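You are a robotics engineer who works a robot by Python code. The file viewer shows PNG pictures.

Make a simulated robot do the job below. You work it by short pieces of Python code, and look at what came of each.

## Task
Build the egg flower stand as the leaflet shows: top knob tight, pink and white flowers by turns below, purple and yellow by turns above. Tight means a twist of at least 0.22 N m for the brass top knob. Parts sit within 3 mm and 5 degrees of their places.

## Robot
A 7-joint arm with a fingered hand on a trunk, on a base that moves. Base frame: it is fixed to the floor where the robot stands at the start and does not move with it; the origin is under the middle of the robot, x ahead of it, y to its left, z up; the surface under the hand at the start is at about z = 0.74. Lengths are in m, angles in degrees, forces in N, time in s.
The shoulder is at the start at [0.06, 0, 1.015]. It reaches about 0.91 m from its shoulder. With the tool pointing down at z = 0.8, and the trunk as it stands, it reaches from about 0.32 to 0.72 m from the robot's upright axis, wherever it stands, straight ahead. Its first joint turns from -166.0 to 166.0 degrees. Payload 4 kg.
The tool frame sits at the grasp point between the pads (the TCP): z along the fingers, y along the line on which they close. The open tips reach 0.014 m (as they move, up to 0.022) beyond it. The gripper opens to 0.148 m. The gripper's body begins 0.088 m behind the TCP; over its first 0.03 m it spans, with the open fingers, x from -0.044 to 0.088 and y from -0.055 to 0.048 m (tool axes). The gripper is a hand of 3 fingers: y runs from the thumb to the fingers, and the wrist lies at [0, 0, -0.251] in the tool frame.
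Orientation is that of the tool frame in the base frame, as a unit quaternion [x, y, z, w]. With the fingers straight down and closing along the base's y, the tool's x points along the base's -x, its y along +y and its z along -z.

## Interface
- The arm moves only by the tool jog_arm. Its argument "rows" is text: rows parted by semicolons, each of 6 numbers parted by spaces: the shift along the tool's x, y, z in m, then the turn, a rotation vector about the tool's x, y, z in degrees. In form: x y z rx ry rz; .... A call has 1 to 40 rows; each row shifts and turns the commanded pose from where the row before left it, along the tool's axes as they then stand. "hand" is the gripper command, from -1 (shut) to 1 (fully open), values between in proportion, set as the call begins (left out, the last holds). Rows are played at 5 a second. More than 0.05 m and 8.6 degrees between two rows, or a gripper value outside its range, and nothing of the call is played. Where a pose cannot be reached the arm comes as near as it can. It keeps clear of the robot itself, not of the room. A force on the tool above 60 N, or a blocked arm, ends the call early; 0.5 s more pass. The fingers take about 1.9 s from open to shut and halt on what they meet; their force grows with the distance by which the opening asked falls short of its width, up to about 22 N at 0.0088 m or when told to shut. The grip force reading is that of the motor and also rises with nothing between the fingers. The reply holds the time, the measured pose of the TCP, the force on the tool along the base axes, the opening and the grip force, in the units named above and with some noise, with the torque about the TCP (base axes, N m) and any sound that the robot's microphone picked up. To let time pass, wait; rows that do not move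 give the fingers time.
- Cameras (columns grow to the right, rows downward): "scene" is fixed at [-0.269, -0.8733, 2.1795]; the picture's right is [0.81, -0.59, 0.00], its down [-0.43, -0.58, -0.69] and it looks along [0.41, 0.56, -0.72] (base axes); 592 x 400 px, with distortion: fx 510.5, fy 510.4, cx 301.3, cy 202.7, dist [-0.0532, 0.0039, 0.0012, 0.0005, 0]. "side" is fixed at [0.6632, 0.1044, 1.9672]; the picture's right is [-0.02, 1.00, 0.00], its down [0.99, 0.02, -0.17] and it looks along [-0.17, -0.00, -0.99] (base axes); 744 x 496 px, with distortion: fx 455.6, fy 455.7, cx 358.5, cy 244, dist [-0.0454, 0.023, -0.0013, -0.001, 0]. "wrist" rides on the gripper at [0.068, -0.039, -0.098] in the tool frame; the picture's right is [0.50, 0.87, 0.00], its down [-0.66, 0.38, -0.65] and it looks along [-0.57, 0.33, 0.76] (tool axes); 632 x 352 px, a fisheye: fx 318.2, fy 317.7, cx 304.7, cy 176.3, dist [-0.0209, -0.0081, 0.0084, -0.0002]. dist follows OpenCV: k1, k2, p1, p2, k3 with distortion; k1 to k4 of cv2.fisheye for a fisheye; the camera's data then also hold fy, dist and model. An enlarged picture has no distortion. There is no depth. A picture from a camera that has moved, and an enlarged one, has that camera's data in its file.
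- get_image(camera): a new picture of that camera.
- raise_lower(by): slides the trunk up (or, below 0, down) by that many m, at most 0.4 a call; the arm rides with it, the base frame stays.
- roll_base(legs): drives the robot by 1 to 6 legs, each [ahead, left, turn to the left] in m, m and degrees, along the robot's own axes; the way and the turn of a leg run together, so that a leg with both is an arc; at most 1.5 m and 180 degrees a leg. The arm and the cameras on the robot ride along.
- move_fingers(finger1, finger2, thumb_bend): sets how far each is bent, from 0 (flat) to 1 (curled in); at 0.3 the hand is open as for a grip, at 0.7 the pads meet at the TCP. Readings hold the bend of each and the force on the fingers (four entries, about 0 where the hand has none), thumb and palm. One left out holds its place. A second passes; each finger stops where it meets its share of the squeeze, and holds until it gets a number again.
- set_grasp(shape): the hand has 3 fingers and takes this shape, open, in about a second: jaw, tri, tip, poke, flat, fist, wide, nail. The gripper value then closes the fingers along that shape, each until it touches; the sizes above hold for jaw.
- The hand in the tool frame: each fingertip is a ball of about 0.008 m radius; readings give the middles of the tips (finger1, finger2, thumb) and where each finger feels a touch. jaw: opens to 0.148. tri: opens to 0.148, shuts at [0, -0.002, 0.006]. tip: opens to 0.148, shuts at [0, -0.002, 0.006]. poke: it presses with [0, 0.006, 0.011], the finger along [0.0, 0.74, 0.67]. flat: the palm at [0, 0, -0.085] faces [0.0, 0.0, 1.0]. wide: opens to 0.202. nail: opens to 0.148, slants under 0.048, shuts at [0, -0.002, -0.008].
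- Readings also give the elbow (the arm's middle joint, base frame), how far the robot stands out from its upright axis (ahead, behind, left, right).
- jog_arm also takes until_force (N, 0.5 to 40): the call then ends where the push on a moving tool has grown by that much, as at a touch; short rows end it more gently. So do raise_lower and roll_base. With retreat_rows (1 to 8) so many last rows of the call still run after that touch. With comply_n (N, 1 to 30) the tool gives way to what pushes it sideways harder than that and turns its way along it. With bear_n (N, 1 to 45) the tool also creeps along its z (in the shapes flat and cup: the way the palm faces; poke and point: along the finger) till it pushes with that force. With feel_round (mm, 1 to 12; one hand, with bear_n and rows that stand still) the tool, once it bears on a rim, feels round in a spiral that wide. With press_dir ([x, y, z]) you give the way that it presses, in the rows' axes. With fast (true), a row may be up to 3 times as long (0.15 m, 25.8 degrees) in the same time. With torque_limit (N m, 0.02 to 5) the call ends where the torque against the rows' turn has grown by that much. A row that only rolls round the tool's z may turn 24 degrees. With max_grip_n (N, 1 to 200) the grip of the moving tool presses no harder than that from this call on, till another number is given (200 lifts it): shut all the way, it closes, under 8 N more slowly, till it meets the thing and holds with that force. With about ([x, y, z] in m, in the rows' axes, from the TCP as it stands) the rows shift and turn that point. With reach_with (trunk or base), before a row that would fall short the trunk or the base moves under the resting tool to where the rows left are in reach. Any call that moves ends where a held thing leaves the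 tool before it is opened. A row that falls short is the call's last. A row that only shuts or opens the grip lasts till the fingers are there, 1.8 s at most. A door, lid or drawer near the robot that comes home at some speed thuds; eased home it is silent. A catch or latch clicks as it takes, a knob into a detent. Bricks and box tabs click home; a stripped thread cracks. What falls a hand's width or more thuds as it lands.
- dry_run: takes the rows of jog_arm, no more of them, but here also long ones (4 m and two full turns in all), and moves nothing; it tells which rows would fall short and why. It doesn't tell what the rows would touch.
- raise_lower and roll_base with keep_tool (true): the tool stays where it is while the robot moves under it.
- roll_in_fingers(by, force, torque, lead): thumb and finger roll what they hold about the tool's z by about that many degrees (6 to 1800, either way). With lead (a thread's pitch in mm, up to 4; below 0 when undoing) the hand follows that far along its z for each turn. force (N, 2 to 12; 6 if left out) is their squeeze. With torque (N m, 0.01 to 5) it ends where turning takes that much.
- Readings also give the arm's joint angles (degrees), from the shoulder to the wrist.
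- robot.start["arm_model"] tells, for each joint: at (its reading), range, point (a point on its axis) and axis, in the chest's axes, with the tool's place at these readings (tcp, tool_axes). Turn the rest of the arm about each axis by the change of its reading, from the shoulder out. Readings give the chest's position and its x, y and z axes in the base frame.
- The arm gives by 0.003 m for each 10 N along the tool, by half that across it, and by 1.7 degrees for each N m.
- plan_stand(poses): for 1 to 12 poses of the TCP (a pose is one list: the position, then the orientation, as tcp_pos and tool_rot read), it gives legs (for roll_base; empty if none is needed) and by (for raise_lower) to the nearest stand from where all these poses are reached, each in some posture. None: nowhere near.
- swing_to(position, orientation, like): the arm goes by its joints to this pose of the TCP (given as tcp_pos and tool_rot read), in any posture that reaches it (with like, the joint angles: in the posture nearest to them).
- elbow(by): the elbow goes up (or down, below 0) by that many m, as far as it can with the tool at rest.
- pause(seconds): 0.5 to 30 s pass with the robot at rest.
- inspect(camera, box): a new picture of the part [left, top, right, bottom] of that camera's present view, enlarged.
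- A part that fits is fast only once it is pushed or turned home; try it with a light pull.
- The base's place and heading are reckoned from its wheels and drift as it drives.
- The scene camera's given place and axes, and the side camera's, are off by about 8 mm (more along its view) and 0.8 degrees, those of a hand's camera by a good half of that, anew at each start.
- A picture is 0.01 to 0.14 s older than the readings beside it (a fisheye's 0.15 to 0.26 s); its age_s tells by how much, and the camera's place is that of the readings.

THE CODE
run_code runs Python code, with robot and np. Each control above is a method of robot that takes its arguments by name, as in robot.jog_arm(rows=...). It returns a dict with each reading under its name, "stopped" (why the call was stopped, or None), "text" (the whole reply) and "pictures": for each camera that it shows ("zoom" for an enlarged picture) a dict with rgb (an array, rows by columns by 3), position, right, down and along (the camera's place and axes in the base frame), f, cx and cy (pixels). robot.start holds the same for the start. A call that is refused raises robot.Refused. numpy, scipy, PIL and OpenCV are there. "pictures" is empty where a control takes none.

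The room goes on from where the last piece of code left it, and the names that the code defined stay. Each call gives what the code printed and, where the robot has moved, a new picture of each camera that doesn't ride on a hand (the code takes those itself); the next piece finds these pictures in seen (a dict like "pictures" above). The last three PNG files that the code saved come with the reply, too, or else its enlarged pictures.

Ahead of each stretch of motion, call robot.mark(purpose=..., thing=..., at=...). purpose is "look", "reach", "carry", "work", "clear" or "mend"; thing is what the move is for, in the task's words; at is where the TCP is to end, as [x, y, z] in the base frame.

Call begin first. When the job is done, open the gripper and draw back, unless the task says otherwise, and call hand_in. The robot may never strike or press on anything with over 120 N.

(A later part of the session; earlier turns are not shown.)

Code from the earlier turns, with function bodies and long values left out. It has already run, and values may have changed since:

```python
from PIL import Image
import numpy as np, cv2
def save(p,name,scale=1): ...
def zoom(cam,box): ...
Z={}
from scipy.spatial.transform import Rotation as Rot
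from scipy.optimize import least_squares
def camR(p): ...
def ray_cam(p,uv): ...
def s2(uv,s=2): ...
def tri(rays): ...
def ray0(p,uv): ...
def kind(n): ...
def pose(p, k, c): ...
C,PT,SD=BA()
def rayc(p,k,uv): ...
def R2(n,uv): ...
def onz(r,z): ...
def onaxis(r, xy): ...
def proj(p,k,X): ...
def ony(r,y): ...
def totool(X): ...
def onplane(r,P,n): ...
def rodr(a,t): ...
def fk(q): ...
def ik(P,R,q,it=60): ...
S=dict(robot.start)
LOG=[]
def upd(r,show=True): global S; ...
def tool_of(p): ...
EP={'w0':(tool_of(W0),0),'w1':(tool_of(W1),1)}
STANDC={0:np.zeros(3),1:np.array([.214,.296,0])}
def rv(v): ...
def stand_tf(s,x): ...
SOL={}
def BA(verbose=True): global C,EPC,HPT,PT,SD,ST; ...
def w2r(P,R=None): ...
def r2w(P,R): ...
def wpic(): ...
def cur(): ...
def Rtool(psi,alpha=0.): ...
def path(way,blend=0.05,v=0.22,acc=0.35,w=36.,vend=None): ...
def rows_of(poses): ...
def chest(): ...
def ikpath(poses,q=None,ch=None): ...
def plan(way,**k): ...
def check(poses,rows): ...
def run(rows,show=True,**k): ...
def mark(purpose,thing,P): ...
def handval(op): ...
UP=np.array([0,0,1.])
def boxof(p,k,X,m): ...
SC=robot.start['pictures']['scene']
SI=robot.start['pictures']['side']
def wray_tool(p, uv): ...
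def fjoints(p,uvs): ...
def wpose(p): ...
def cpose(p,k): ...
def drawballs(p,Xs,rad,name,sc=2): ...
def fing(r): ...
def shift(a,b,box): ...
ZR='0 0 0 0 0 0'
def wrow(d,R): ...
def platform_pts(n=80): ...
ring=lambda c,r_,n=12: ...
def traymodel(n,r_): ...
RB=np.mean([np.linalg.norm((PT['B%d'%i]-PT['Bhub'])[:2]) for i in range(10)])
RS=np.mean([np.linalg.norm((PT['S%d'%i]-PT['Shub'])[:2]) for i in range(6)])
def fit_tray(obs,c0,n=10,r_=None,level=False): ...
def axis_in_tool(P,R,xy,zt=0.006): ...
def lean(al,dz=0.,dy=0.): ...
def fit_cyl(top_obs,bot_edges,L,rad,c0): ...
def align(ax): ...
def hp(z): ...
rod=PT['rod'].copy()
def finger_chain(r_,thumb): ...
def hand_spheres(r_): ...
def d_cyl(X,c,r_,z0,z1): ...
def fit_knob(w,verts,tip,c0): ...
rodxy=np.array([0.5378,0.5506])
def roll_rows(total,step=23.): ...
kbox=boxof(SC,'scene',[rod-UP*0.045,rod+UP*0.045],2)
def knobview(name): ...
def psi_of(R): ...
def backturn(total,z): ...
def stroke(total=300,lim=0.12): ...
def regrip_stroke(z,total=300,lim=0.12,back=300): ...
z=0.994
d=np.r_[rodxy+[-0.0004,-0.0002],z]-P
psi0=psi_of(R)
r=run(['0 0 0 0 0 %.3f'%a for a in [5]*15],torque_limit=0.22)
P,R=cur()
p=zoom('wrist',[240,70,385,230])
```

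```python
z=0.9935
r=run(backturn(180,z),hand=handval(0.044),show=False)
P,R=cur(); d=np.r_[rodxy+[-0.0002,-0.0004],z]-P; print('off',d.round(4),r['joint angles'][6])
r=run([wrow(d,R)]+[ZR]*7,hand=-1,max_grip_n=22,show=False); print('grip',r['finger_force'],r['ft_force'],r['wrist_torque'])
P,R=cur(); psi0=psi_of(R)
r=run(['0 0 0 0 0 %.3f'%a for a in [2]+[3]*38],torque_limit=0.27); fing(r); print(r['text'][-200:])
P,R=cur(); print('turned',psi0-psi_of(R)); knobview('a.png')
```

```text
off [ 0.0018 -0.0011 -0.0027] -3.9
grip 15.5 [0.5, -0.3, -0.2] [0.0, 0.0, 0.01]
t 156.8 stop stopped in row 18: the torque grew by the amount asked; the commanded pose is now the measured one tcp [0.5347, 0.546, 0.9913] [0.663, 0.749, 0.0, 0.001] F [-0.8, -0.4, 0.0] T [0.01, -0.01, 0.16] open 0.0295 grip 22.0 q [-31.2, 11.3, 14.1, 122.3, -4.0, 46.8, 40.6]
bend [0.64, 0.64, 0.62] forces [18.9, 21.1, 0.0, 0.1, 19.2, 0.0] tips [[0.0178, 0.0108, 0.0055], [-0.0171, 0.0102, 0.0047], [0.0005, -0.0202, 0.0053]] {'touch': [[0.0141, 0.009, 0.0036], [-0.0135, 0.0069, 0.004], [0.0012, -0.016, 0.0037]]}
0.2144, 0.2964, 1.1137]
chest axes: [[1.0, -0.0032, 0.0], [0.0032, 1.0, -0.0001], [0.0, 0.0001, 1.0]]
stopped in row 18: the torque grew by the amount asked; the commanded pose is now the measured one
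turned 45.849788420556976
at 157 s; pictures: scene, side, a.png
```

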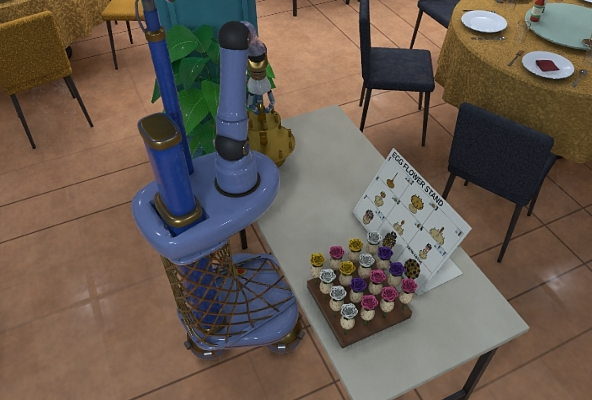

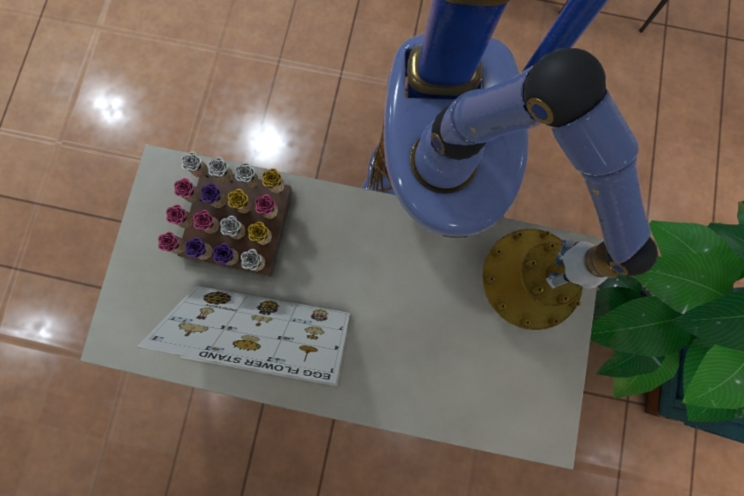

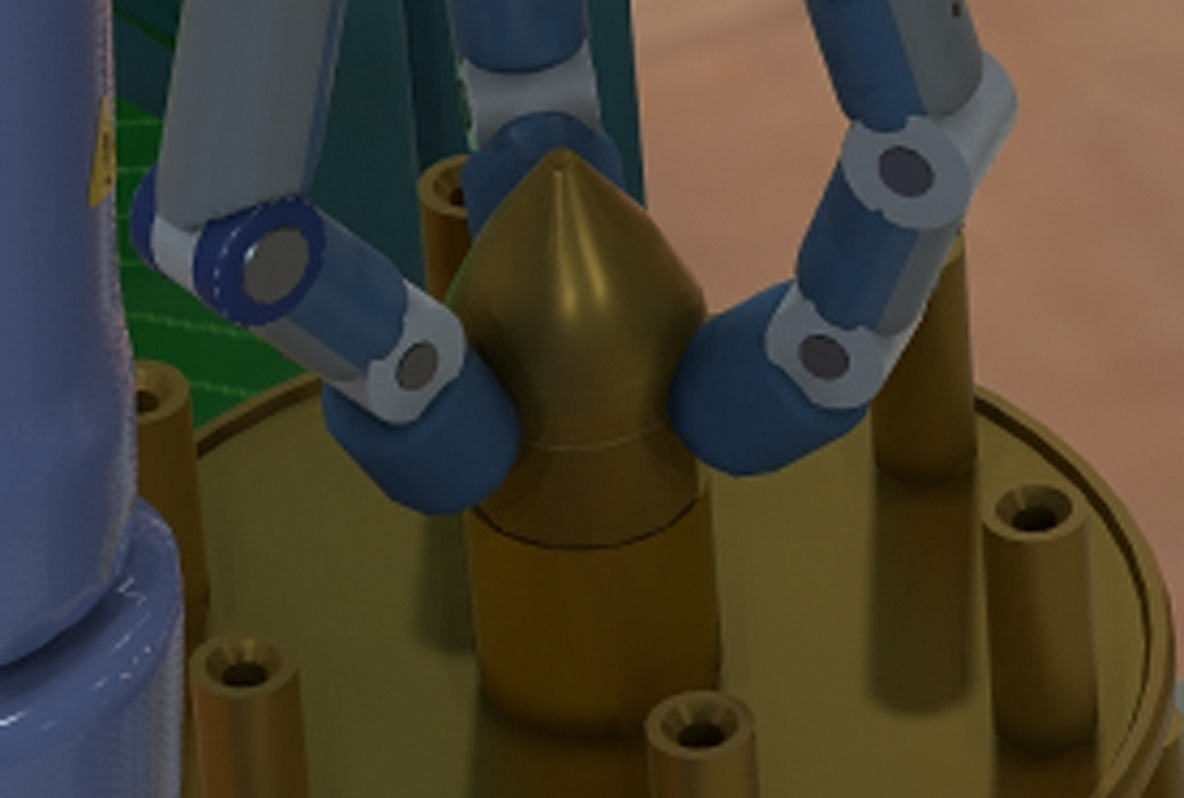

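```python
pa=zoom('wrist',[240,70,385,230]); P,R=cur(); psi0=psi_of(R)
r=run(['0 0 0 0 0 2']*7,torque_limit=0.26); fing(r); print(r['text'][-120:])
P,R=cur(); print('turned',psi0-psi_of(R))
pb=zoom('wrist',[240,70,385,230]); Image.fromarray(np.hstack([pa['rgb'],pb['rgb']])).save('b.png'); knobview('a.png')
```

```text
t 161.1 stop None tcp [0.5344, 0.5459, 0.9912] [0.75, 0.661, 0.001, 0.002] F [-0.9, -0.5, 0.5] T [0.01, 0.01, 0.37] open 0.0295 grip 22.0 q [-32.9, 11.1, 12.3, 122.4, -3.6, 46.7, 54.4]
bend [0.63, 0.64, 0.62] forces [21.0, 21.1, 0.0, 0.0, 18.3, 0.1] tips [[0.0181, 0.0103, 0.0043], [-0.0169, 0.0107, 0.0054], [0.0005, -0.0202, 0.0053]] {'touch': [[0.0138, 0.0085, 0.0038], [-0.0135, 0.0083, 0.0038], [-0.0004, -0.0164, 0.0037]]}
]
chest position: [0.2144, 0.2964, 1.1136]
chest axes: [[1.0, -0.0032, 0.0], [0.0032, 1.0, -0.0001], [0.0, 0.0001, 1.0]]
turned 14.119397983850991
at 161 s; pictures: scene, side, b.png, a.png
```

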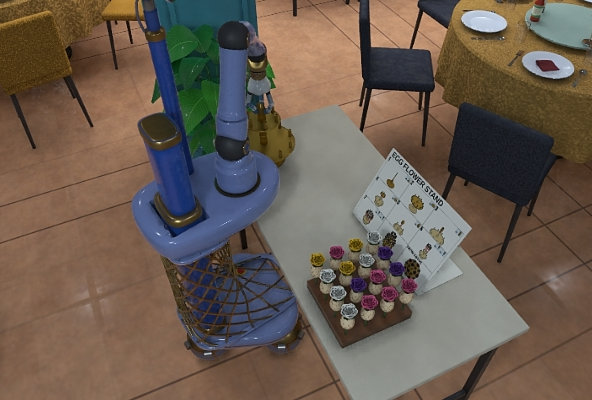

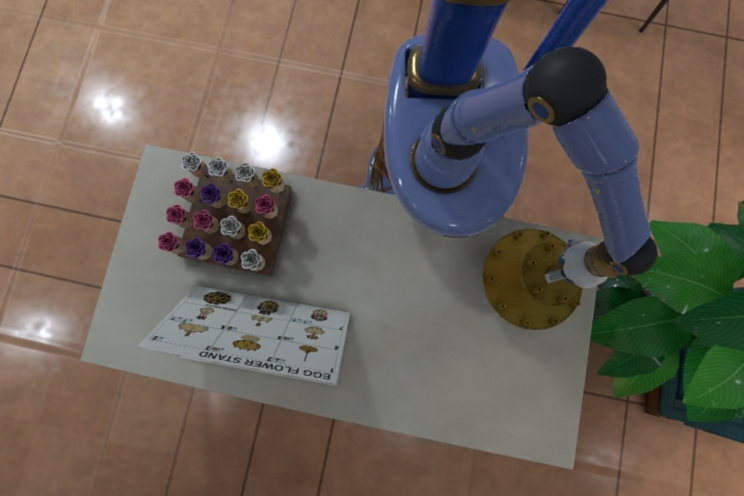

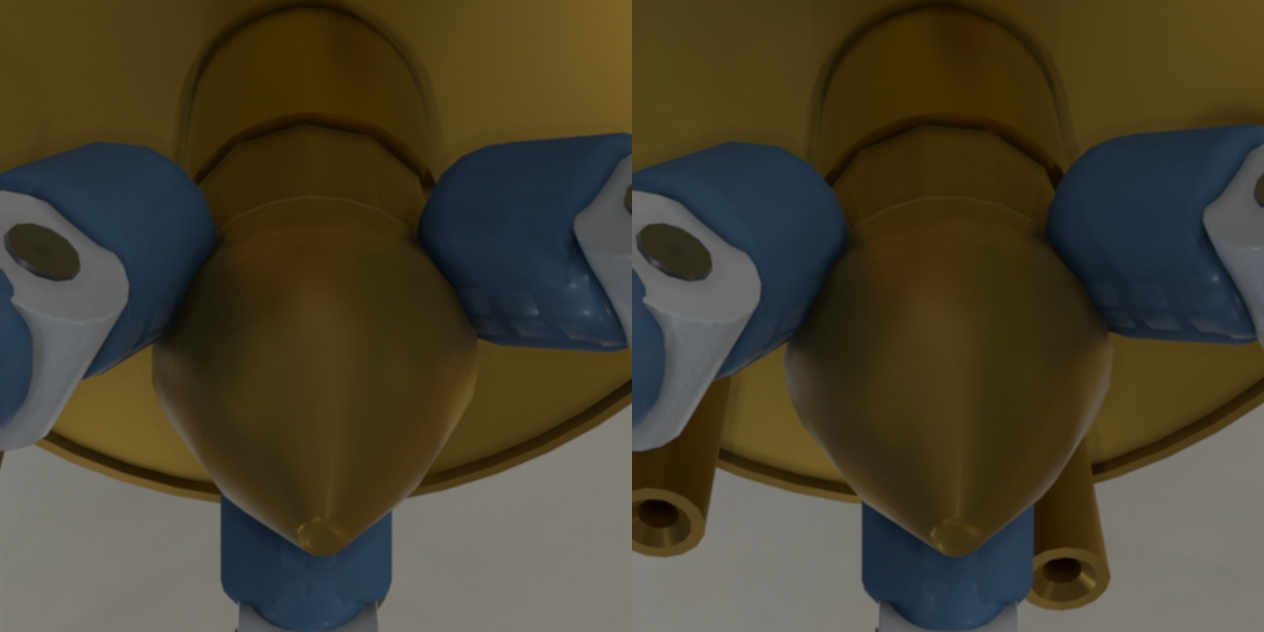

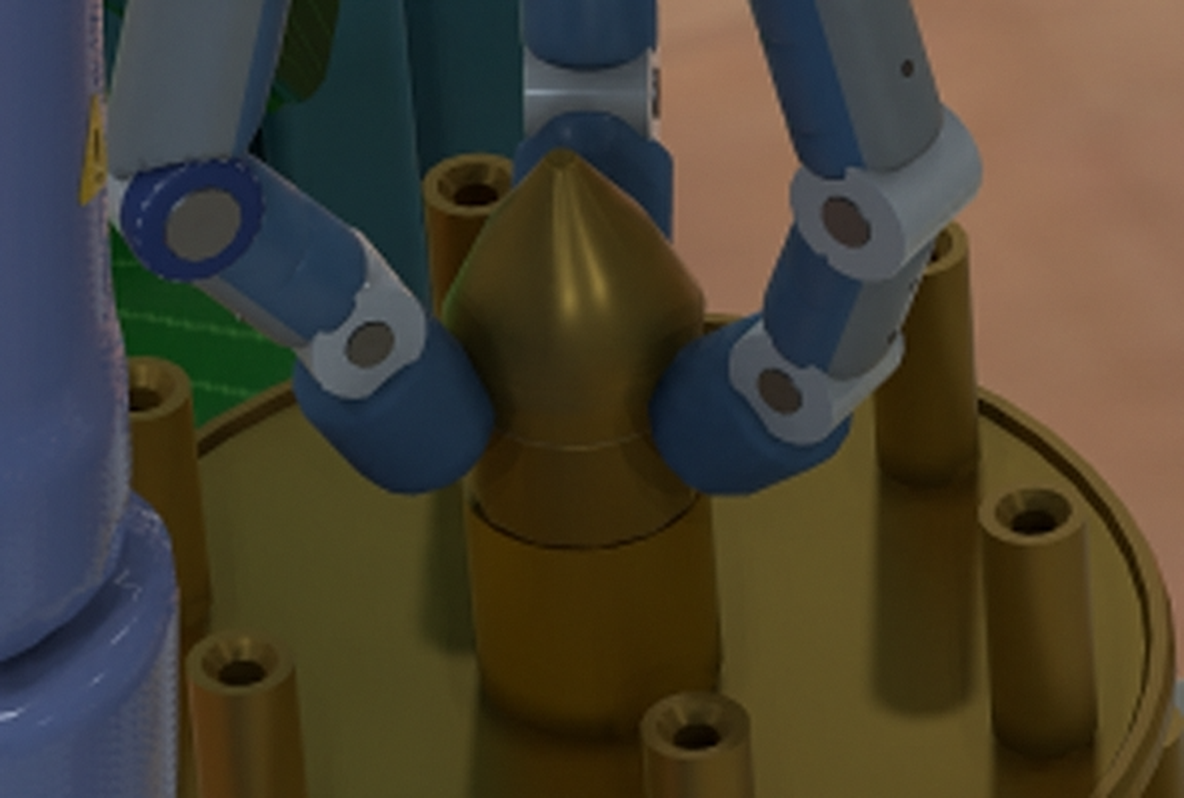

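```python
print([k for l in LOG for k in l if k not in LOG[0]][:20], [l['text'][-80:] for l in LOG if 'sound' in l['text'] or 'heard' in l['text'] or 'click' in l['text'] or 'thud' in l['text'] or 'crack' in l['text']])
h=PT['h03']
Z['sc_f03']=p=zoom('scene',boxof(SC,'scene',[h-UP*0.005,PT['F03']+UP*0.02],3)); save(p,'a.png',2)
Z['side_fl2']=p=zoom('side',[150,145,300,280]); save(p,'b.png',2)
Z['side_t12']=p=zoom('side',boxof(SI,'side',ring(np.r_[rod[:2],0.854],0.125),3)); save(p,'c.png',2)
print(h,PT['F03'])
```

```text
["joints allow a turn about the tool's z of", 'mean force', "joints allow a turn about the tool's z of", 'mean force', "joints allow a turn about the tool's z of", 'mean force', 'touch', 'mean force', 'touch', 'mean force', 'touch', "joints allow a turn about the tool's z of", "joints allow a turn about the tool's z of", 'mean force', 'touch', "joints allow a turn about the tool's z of", 'mean force', 'touch', "joints allow a turn about the tool's z of", 'mean force'] []
[ 0.27337291 -0.31293811  0.77579907] [ 0.27803094 -0.31160862  0.91823882]
at 161 s; pictures: a.png, b.png, c.png
```

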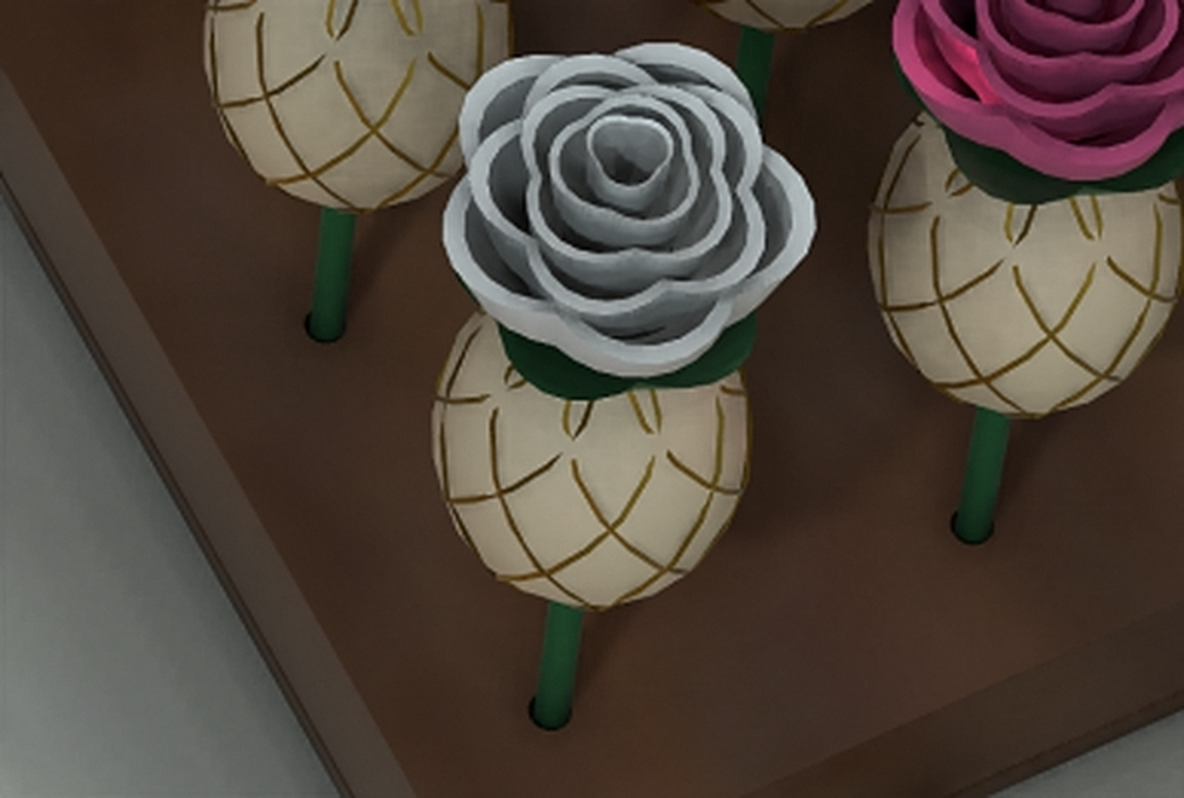

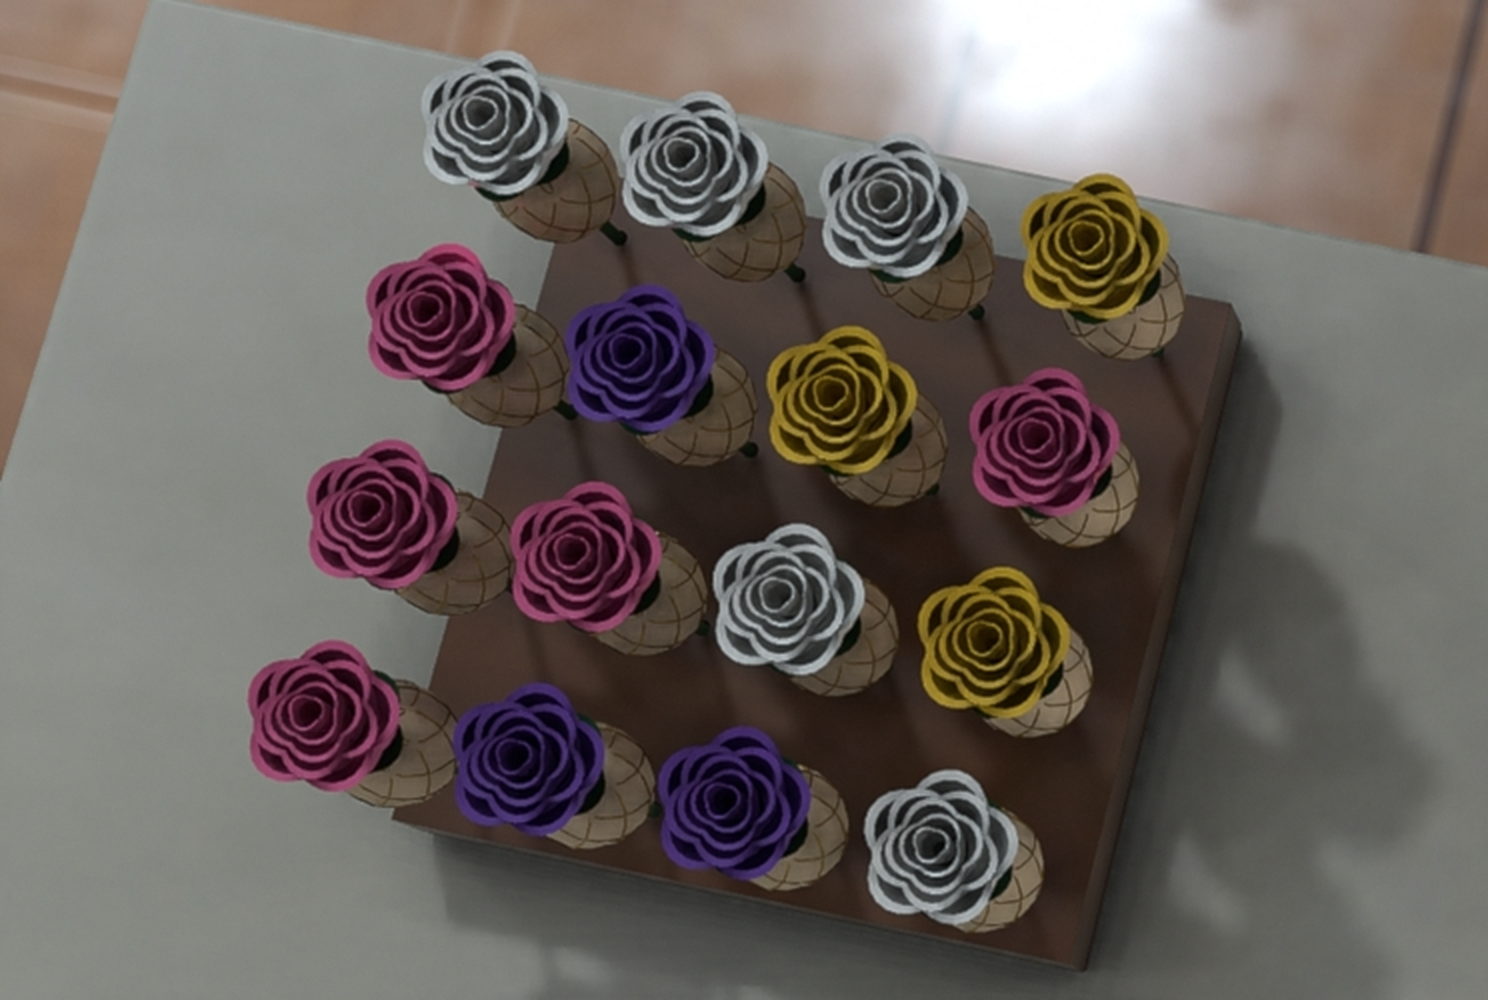

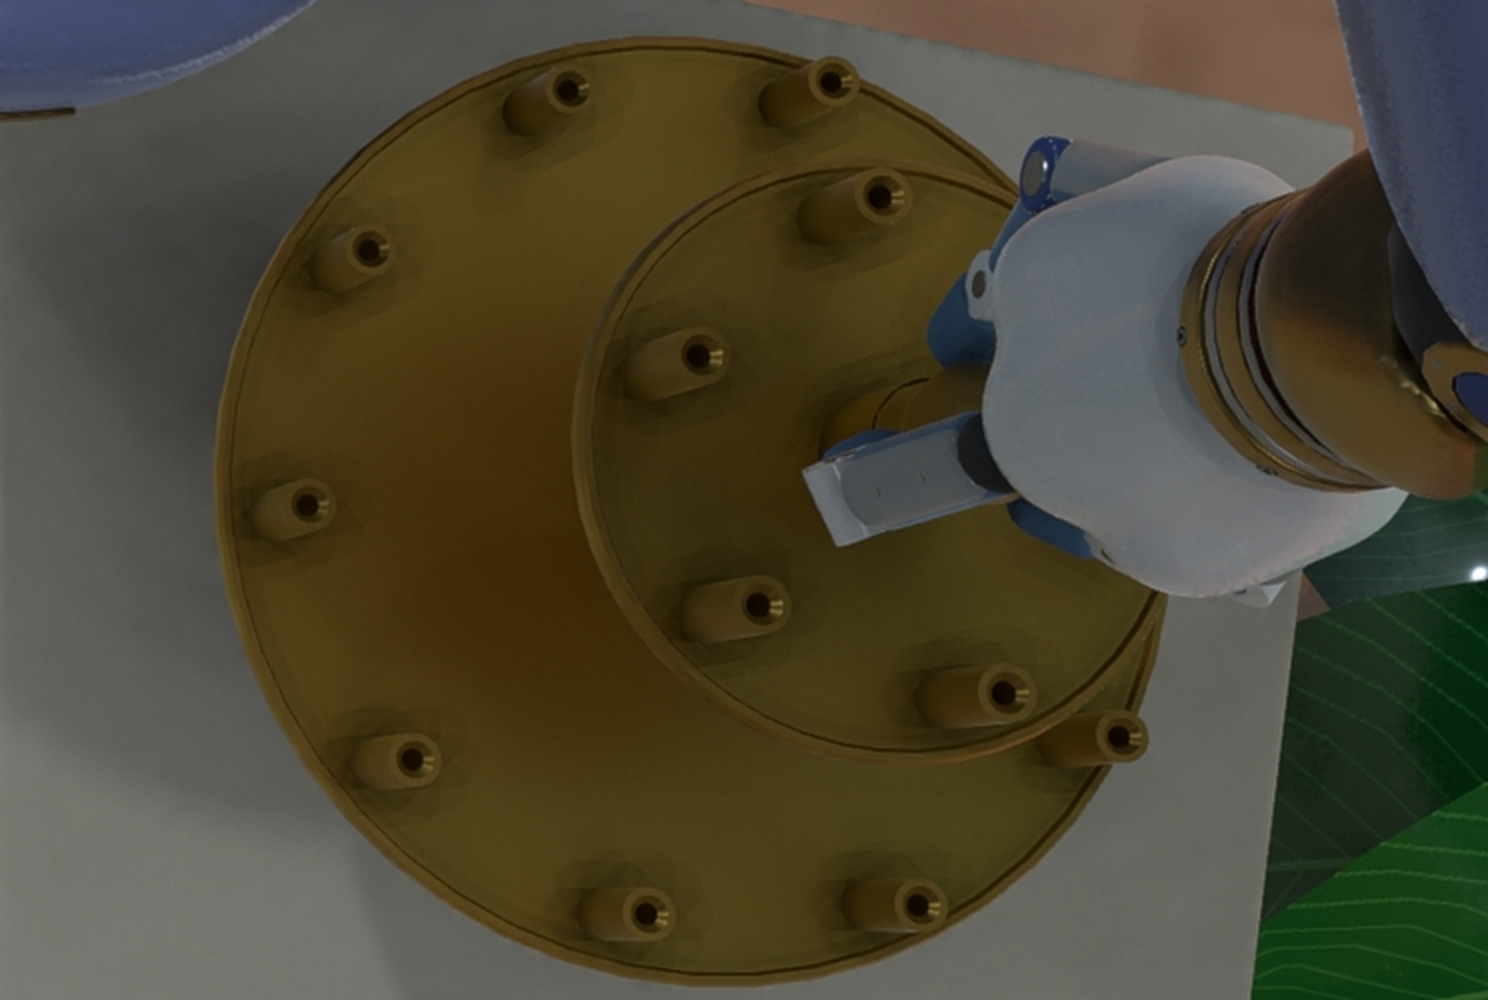

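```python
si=Z['side_t12']; pk=zoom('scene',kbox)
cB,RBt=fit_tray([(si,'side',[(572,89),(835,80),(1123,736),(921,905),(650,913),(416,759),(311,504),(371,249)])],np.r_[rod[:2],0.850],level=True)
cU,RU=fit_tray([(si,'side',[(885,196),(703,355),(763,604),(1008,692)]),(pk,'scene',[(1032,515),(696,722),(241,661),(476,184)])],np.r_[rod[:2],0.969],n=6)
# flower F03: axis from its hole to the bud
p=Z['sc_f03']; h=onz(rayc(p,'scene',s2((550,713))),0.7758); top=PT['F03']; axf=(top-h)/np.linalg.norm(top-h); print(h,np.degrees(axf[:2]))
def on_line(r,a,d):
    o,e=r; n=np.cross(e,d); t=np.linalg.lstsq(np.c_[e,-d],a-o,rcond=None)[0]; return round(a[2]+t[1]*d[2],4),round((o-a)@n/np.linalg.norm(n),4)
for nm,uv in [('stem',(538,665)),('stem',(574,665)),('hole',(528,713)),('hole',(572,713)),('egg',(433,440)),('egg',(752,440)),('rose',(443,228)),('rose',(817,222)),('leaf',(499,330)),('leaf',(757,322)),('bud',(629,149))]: print(nm,on_line(rayc(p,'scene',s2(uv)),h,axf))
# egg as an ellipsoid from outline points
pts=[(433,440),(752,440),(590,610),(470,550),(710,545),(445,360),(520,592),(660,592)]
def ell_res(p,k,pts,c,ax,a,b):
    Mx=(np.eye(3)-np.outer(ax,ax))/a+np.outer(ax,ax)/b; out=[]
    for uv in pts:
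        o,d=rayc(p,k,s2(uv)); o2=Mx@(o-c);d2=Mx@d;d2/=np.linalg.norm(d2); out.append((np.linalg.norm(np.cross(o2,d2))-1)*a)
    return out
s=least_squares(lambda x:np.array(ell_res(p,'scene',pts,h+axf*x[0],axf,x[1],x[2]))*1000,[0.078,0.021,0.028],x_scale=1e-3); print('egg',s.x,h[2]+s.x[0],s.fun.round(2))
# side view of a flower in the earlier wrist picture
w=Z['w2_l']; f20=PT['F20']; 
for k in ('F20','F10','F30','F21'): print(k,(proj(w,'wrist',[PT[k],np.r_[PT[k][:2],0.7758]])*2+.5).round())
hh=onz(rayc(w,'wrist',s2((527,66))),0.7758); print(hh,f20)
ax2=(f20-hh)/np.linalg.norm(f20-hh)
for nm,uv in [('collar bottom',(505,257)),('collar top',(511,283)),('egg max',(605,385)),('neck',(366,722)),('leaf tip',(521,758)),('rose',(455,793)),('rose',(514,838)),('rose',(531,920)),('rose',(444,1015)),('rose',(381,1078))]: print(nm,on_line(rayc(w,'wrist',s2(uv)),hh,ax2))
```

```text
hub top [0.5384 0.5483 0.8563] tilt [0. 0.] yaw 21.0 rms 0.47 bottom [0.5384 0.5483 0.8223]
hub top [0.5384 0.551  0.9684] tilt [0.1  0.27] yaw 10.9 rms 1.86 bottom [0.5382 0.551  0.9344]
[ 0.27340569 -0.31300738  0.7758    ] [1.85942758 0.56232474]
stem (np.float64(0.7879), np.float64(-0.0026))
stem (np.float64(0.7894), np.float64(0.0024))
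hole (np.float64(0.7748), np.float64(-0.003))
hole (np.float64(0.7768), np.float64(0.003))
egg (np.float64(0.8415), np.float64(-0.0208))
egg (np.float64(0.8546), np.float64(0.0219))
rose (np.float64(0.8935), np.float64(-0.0228))
rose (np.float64(0.9094), np.float64(0.0258))
leaf (np.float64(0.8707), np.float64(-0.0138))
leaf (np.float64(0.8831), np.float64(0.0201))
bud (np.float64(0.918), np.float64(0.0001))
egg [0.07416283 0.02147435 0.02981909] 0.8499628290160344 [-0.31  0.5  -0.01 -0.01 -0.02 -0.25 -0.09  0.19]
F20 [[  78. 1332.]
 [ 548.   69.]]
F10 [[-13944.  11874.]
 [    44.   -148.]]
F30 [[679. 880.]
 [770. 163.]]
F21 [[-1175.  2056.]
 [  146.   185.]]
[ 0.44643879 -0.13822587  0.7758    ] [ 0.44926801 -0.13714375  0.91820383]
collar bottom (np.float64(0.8178), np.float64(-0.0054))
collar top (np.float64(0.8229), np.float64(-0.0071))
egg max (np.float64(0.8447), np.float64(-0.0221))
neck (np.float64(0.8801), np.float64(-0.0061))
leaf tip (np.float64(0.8918), np.float64(-0.0215))
rose (np.float64(0.8921), np.float64(-0.0159))
rose (np.float64(0.8999), np.float64(-0.0225))
rose (np.float64(0.9088), np.float64(-0.0256))
rose (np.float64(0.9126), np.float64(-0.0196))
rose (np.float64(0.9145), np.float64(-0.0156))
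at 161 s; pictures: 302_zoom.png
```

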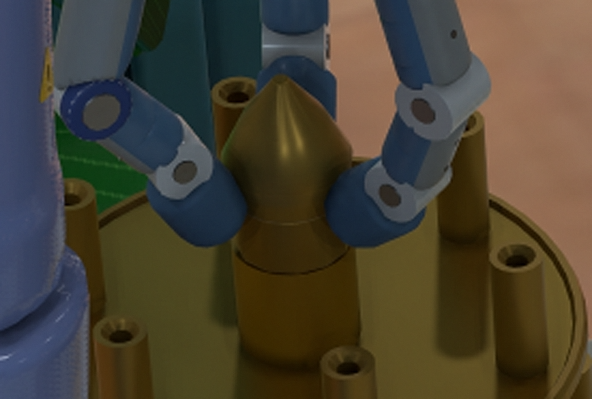

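```python
from scipy.ndimage import distance_transform_edt, map_coordinates
FL=0.172   # stem end to bud
zs=np.array([0,.072,.072,.077]+[.104+.029*np.sin(a) for a in np.linspace(-1.1,1.25,13)]+[.142,.1435,.146,.154,.161,.1665,.169,.172,.172])
rs=np.array([.0025,.0025,.0055,.007]+[.0215*np.cos(a) for a in np.linspace(-1.1,1.25,13)]+[.006,.020,.019,.0225,.0252,.0196,.0156,.005,0])
G=0.0005; gr=np.arange(0,0.30,G); gz=np.arange(-0.2,0.4,G)
mask=np.zeros((len(gz),len(gr)),np.uint8); cv2.fillPoly(mask,[np.int32(np.c_[np.r_[0,rs]/G,(np.r_[0,zs]+0.2)/G].round())],1)
SDF=(distance_transform_edt(1-mask)-distance_transform_edt(np.hstack([mask[:,::-1],mask]))[:,len(gr):])*G
def d_flower(X,b,ax):
    v=X-b; z=v@ax; r_=np.linalg.norm(v-z[...,None]*ax,axis=-1)
    return map_coordinates(SDF,[(z.ravel()+0.2)/G,r_.ravel()/G],order=1,mode='nearest').reshape(z.shape)
# flowers in the block: holes on a grid, buds as measured
hp4=np.array([PT['h0%d'%j] for j in range(4)]); eu=(hp4[0]-hp4[3])[:2]; SPC=np.linalg.norm(eu)/3; eu/=np.linalg.norm(eu); ew=np.array([eu[1],-eu[0]]); print(SPC,np.degrees(np.arctan2(ew[1],ew[0])))
BLK={}
for i in range(4):
    for j in range(4):
        hxy=hp4[:,:2].mean(0)+eu*SPC*(1.5-j)+ew*SPC*i; top=PT['F%d%d'%(i,j)]; ax=top-np.r_[hxy,0.7758]; ax/=np.linalg.norm(ax)
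        BLK[i,j]=(top-ax*FL,ax); print((i,j),np.degrees(ax[:2]).round(1),end=' ')
COL={(0,0):'yellow',(0,1):'white',(0,2):'white',(0,3):'white',(1,0):'pink',(1,1):'yellow',(1,2):'purple',(1,3):'pink',(2,0):'yellow',(2,1):'white',(2,2):'pink',(2,3):'pink',(3,0):'white',(3,1):'purple',(3,2):'purple',(3,3):'pink'}
GH=0.157   # grip height over the stem end
def hand_at(gp,R): return gp-R@np.array([0,0,0.006])
def clear_hand(P,R,HS,flowers):
    X=P+HS[:,:3]@R.T; return min([(d_flower(X,b,a)-HS[:,3]).min() for b,a in flowers]+[1])
HSo=hand_spheres(0.038); HSo[HSo[:,3]<0.0096,3]-=0.0005
print()
left=dict(BLK)
for k in [(0,0),(3,1),(3,2),(2,0),(1,1),(1,2)]:
    b,a=left.pop(k); gp=b+a*GH; c=[clear_hand(hand_at(gp,Rtool(ps)),Rtool(ps),HSo,left.values()) for ps in range(0,360,3)]
    o=np.argsort(c)[::-1]; best=[]
    for i in o:
        if all(abs((i*3-j+180)%360-180)>20 for j,_ in best): best.append((int(i*3),round(c[i]*1000,1)))
    print(k,best[:6])
AXY=np.array([0.5383,0.5507]); YU=10.9; YL=21.0; ZU=0.9352+0.004; ZL=0.8160+0.004
def sock(az,r_,z): return np.r_[AXY+r_*np.array([np.cos(np.radians(az)),np.sin(np.radians(az))]),z]
UPF=[(sock(YU+60*k,RS,ZU),UP) for k in range(6)]
for al in (10,15,20,25,30):
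    row=[]
    for dl in (0,15,30,45):
        cu=[];cn=[]
        for m in range(5):
            az=YL+36*m; R_=Rtool(az+dl+180,al); gp=sock(az,RB,ZL+GH)
            cu.append(min(clear_hand(hand_at(gp+UP*dz,R_),R_,HSo,UPF) for dz in (0,.02,.045)))
            cn.append([clear_hand(hand_at(gp,R_),R_,HSo,[(sock(az+s_*36,RB,ZL),UP)]) for s_ in (1,-1)])
        row.append((dl,round(min(cu)*1000),np.round(np.min(cn,0)*1000).tolist()))
    print(al,row)
```

```text
0.06856590500122454 -10.946927776797448
(0, 0) [ 1.4 -0.3] (0, 1) [1.6 0. ] (0, 2) [1.8 0.5] (0, 3) [2.  0.6] (1, 0) [ 1.3 -0.1] (1, 1) [1.6 0.2] (1, 2) [1.7 0.4] (1, 3) [1.8 0.8] (2, 0) [1. 0.] (2, 1) [1.3 0.4] (2, 2) [1.3 0.6] (2, 3) [1.5 0.8] (3, 0) [1.  0.3] (3, 1) [0.8 0.5] (3, 2) [1.  0.7] (3, 3) [1.1 0.8] 
(0, 0) [(126, np.float64(14.8)), (243, np.float64(13.7)), (3, np.float64(13.7)), (105, np.float64(3.4)), (147, np.float64(1.8)), (264, np.float64(1.0))]
(3, 1) [(51, np.float64(4.9)), (288, np.float64(4.8)), (168, np.float64(3.5)), (249, np.float64(-2.3)), (339, np.float64(-2.4)), (90, np.float64(-2.5))]
(3, 2) [(36, np.float64(14.8)), (276, np.float64(13.8)), (156, np.float64(13.8)), (15, np.float64(3.4)), (57, np.float64(2.1)), (135, np.float64(1.1))]
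(2, 0) [(18, np.float64(5.1)), (141, np.float64(5.1)), (261, np.float64(3.2)), (339, np.float64(-2.3)), (90, np.float64(-2.3)), (69, np.float64(-2.4))]
(1, 1) [(339, np.float64(-1.7)), (90, np.float64(-1.8)), (249, np.float64(-2.2)), (0, np.float64(-2.2)), (69, np.float64(-2.4)), (180, np.float64(-2.6))]
(1, 2) [(18, np.float64(4.5)), (141, np.float64(4.4)), (258, np.float64(3.5)), (339, np.float64(-1.9)), (90, np.float64(-2.0)), (69, np.float64(-2.5))]
10 [(0, 3, [-1.0, -1.0]), (15, -1, [5.0, -1.0]), (30, -14, [15.0, 3.0]), (45, -24, [26.0, 11.0])]
15 [(0, 13, [1.0, 1.0]), (15, 1, [6.0, 0.0]), (30, -11, [14.0, 4.0]), (45, -21, [25.0, 12.0])]
20 [(0, 14, [2.0, 2.0]), (15, 3, [7.0, 1.0]), (30, -8, [14.0, 5.0]), (45, -19, [25.0, 12.0])]
25 [(0, 15, [3.0, 3.0]), (15, 5, [7.0, 2.0]), (30, -6, [14.0, 6.0]), (45, -16, [24.0, 13.0])]
30 [(0, 15, [3.0, 3.0]), (15, 6, [8.0, 3.0]), (30, -4, [14.0, 7.0]), (45, -14, [23.0, 14.0])]
at 161 s; pictures: none, as the robot has not moved
```

```python
import re,time,json
def cmd_pose(n=10,verbose=False):
    rng=np.random.default_rng(1); tips=np.array(S['fingertips']); A=[];B=[]
    for i in range(n):
        d=rng.uniform(-1,1,3)*np.array([0.12,0.12,0.08])
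        t=robot.dry_run(rows='%.5f %.5f %.5f 0 0 0'%tuple(d))['text']; m=re.search(r'base frame\): (\[\[.*?\]\])',t)
        if m: A+=list(tips+np.round(d,5)); B+=json.loads(m.group(1))
    A=np.array(A);B=np.array(B); Rr,_=Rot.align_vectors(B-B.mean(0),A-A.mean(0)); Rr=Rr.as_matrix(); Pr=B.mean(0)-Rr@A.mean(0)
    if verbose: print('n',len(A),'rms',np.sqrt(np.mean((A@Rr.T+Pr-B)**2)))
    return r2w(Pr,Rr)
t0=time.time(); Pc,Rc=cmd_pose(verbose=True); print(time.time()-t0)
P,R=cur(); print((Pc-P).round(4),np.degrees(Rot.from_matrix(Rc@R.T).as_rotvec()).round(2))
# camera-derived pose against the tcp readings so far
print(w2r(P)-np.array(S['tcp_pos']))
```

```text
n 30 rms 0.0004014278872124326
2.44629168510437
[ 0.0009  0.0001 -0.0022] [-0.01  0.15 -0.4 ]
[ 6.16617125e-06 -6.49707706e-04  1.90861799e-03]
at 161 s; pictures: scene, side
```

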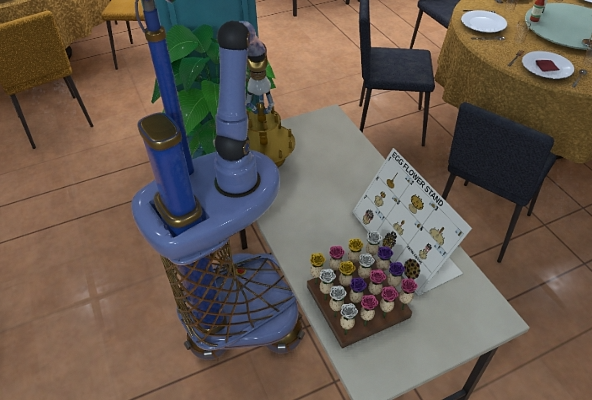

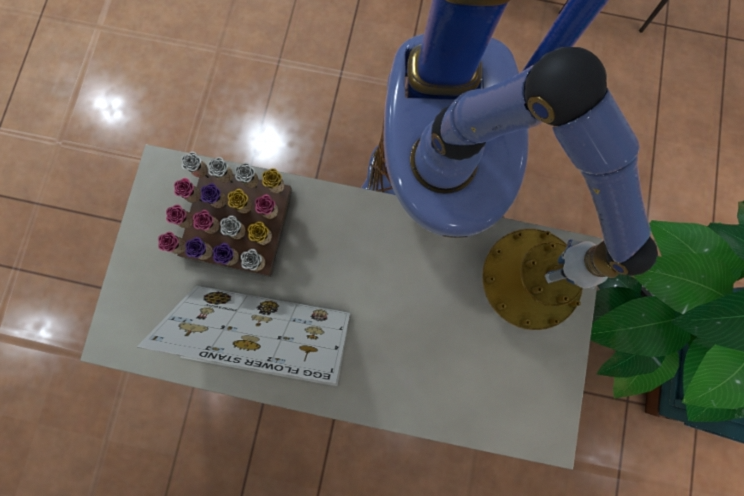

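```python
def plan(way,start=None,**k):
    poses=path([start or cmd_pose()]+list(way),**k); return poses,rows_of(poses)
P,R=cur()
tg=np.r_[AXY,1.085]; mark('clear','top knob',tg)
poses,rows=plan([(tg,Rtool(psi_of(R)+6))],v=0.2)
r=run([ZR]+rows,hand=handval(0.062),max_grip_n=200); fing(r)
P,R=cur(); print('err',(P-tg).round(4))
c,A=chest(); shoulder=r2w(c+A@np.array([0.06,0,0]),A)[0]; print(shoulder)
mv=np.array([0.222,0.245])-shoulder[:2]; print(mv)
mark('reach','yellow flower',np.r_[tg[:2]+mv,tg[2]])
r=upd(robot.roll_base(legs=[[round(float(mv[0]),3),round(float(mv[1]),3),0]])); print(r['robot x, y, heading'],r['chest position'],r['chest axes'])
W=wpic(); save(W,'a.png',2)
```

```text
t 163.8 stop None tcp [0.5345, 0.5467, 1.0859] [0.714, 0.7, 0.003, 0.0] F [0.0, 0.3, 0.0] T [-0.03, 0.01, -0.01] open 0.0632 grip 0.2 q [-31.5, 3.0, 13.1, 113.6, -0.8, 63.1, 46.0]
bend [0.53, 0.53, 0.53] forces [0.1, 0.1, 0.0, 0.0, 0.0, 0.0] tips [[0.034, 0.0192, 0.0064], [-0.0349, 0.0202, 0.005], [0.0, -0.0388, 0.006]] {}
err [-0.0017 -0.0004  0.0017]
[0.27759725 0.30032124 1.1136    ]
[-0.05559725 -0.05532124]
t 165.4 stop None tcp [0.4785, 0.4922, 1.0854] [0.715, 0.699, 0.003, 0.0] F [0.8, -0.3, 0.0] T [0.01, -0.03, 0.03] open 0.0632 grip 0.1 q [-31.5, 3.1, 13.1, 113.5, -0.8, 63.2, 46.1]
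[0.1595, 0.2442, -0.2] [0.1589, 0.2435, 1.1138] [[1.0, -0.0049, -0.0002], [0.0049, 1.0, -0.0002], [0.0002, 0.0002, 1.0]]
at 165 s; pictures: scene, side, a.png
```

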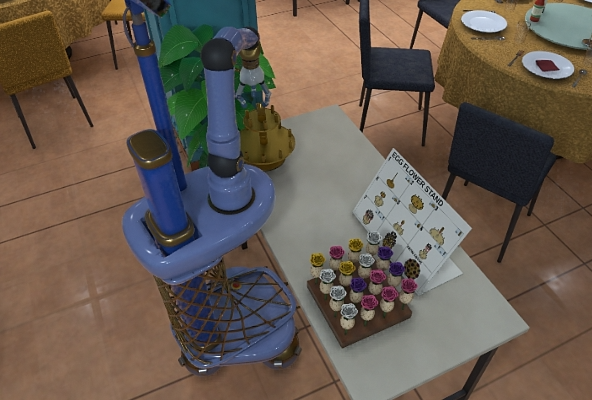

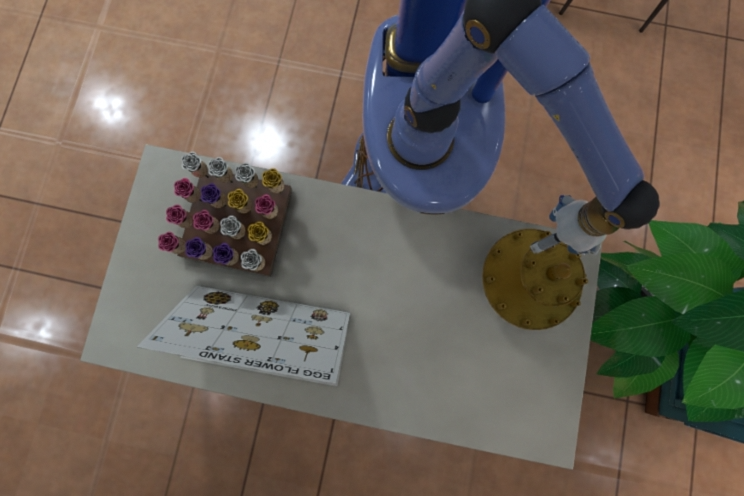

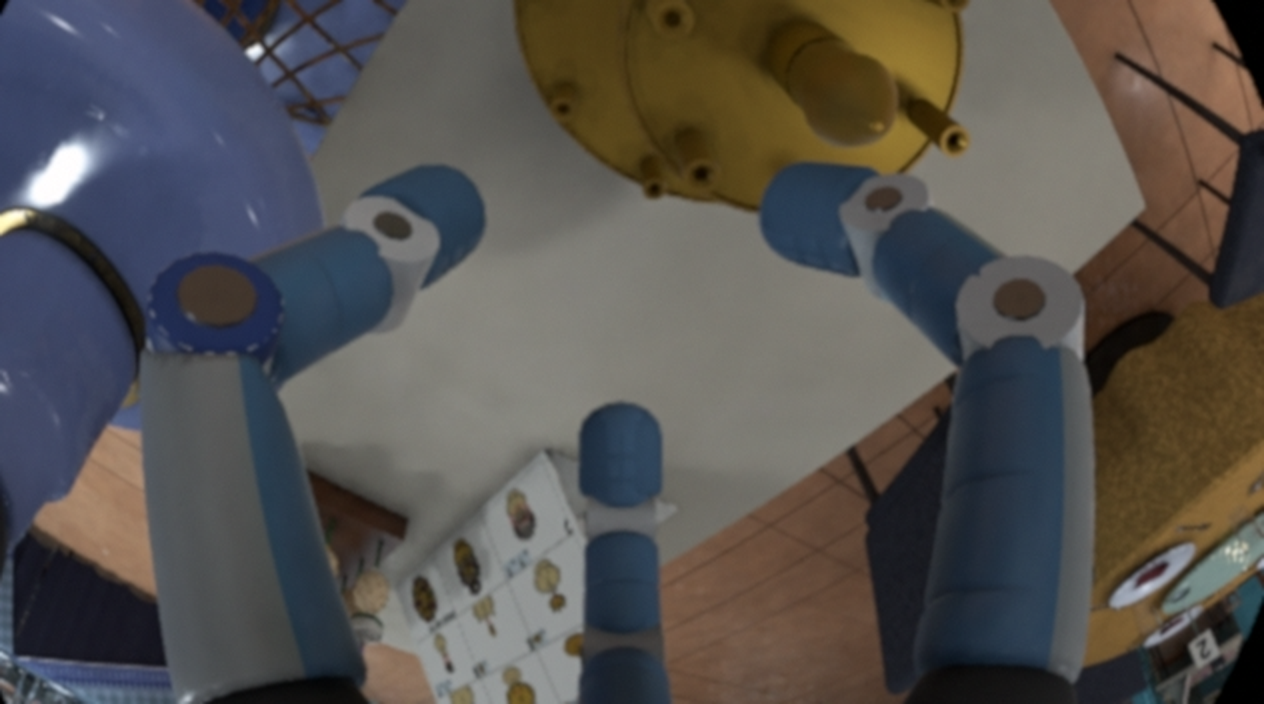

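```python
STANDC[2]=np.array([0.159,0.2435,0]); ST[2]=ST[1]; SOL['S',2]=SOL['S',1].copy(); STAND=2
EP['w13']=(tool_of(W),2); Z['w13_full']=W
Z['w13_z']=p=zoom('wrist',[265,0,495,105]); save(p,'a.png',2)
Z['sc_t13']=p=zoom('scene',boxof(SC,'scene',ring(np.r_[AXY,0.85],0.12)+ring(np.r_[AXY,0.99],0.07),2)); save(p,'b.png',2)
Z['side_t13']=p=zoom('side',boxof(SI,'side',ring(np.r_[AXY,0.854],0.125)+ring(np.r_[AXY,0.975],0.07),2)); save(p,'c.png',2)
SK={}
for k in range(6): SK['U%d'%k]=sock(YU+60*k,RS,0.9728)
for m in range(10): SK['L%d'%m]=sock(YL+36*m,RB,0.854)
SK['tip']=np.r_[AXY,0.969+0.0512]
for n in ('w13_z','sc_t13','side_t13'):
    print(n,{k:tuple(int(a) for a in (proj(Z[n],kind(n),X)[0]*2+.5).round()) for k,X in SK.items()})
```

```text
w13_z {'U0': (1043, 747), 'U1': (1133, 282), 'U2': (728, 90), 'U3': (331, 480), 'U4': (383, 885), 'U5': (697, 982), 'L0': (1034, 549), 'L1': (1118, 138), 'L2': (944, -252), 'L3': (530, -343), 'L4': (145, -49), 'L5': (2, 385), 'L6': (81, 732), 'L7': (285, 922), 'L8': (544, 953), 'L9': (811, 830), 'tip': (831, 730)}
sc_t13 {'U0': (710, 122), 'U1': (524, 97), 'U2': (381, 183), 'U3': (424, 298), 'U4': (616, 325), 'U5': (759, 235), 'L0': (800, 324), 'L1': (595, 291), 'L2': (389, 340), 'L3': (255, 456), 'L4': (247, 598), 'L5': (375, 713), 'L6': (593, 751), 'L7': (812, 696), 'L8': (940, 571), 'L9': (933, 429), 'tip': (558, 80)}
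side_t13 {'U0': (996, 695), 'U1': (1181, 529), 'U2': (1116, 277), 'U3': (871, 190), 'U4': (686, 351), 'U5': (747, 605), 'L0': (909, 910), 'L1': (1112, 739), 'L2': (1166, 476), 'L3': (1053, 224), 'L4': (821, 75), 'L5': (554, 83), 'L6': (352, 245), 'L7': (290, 504), 'L8': (397, 762), 'L9': (634, 919), 'tip': (1028, 417)}
at 165 s; pictures: a.png, b.png, c.png
```

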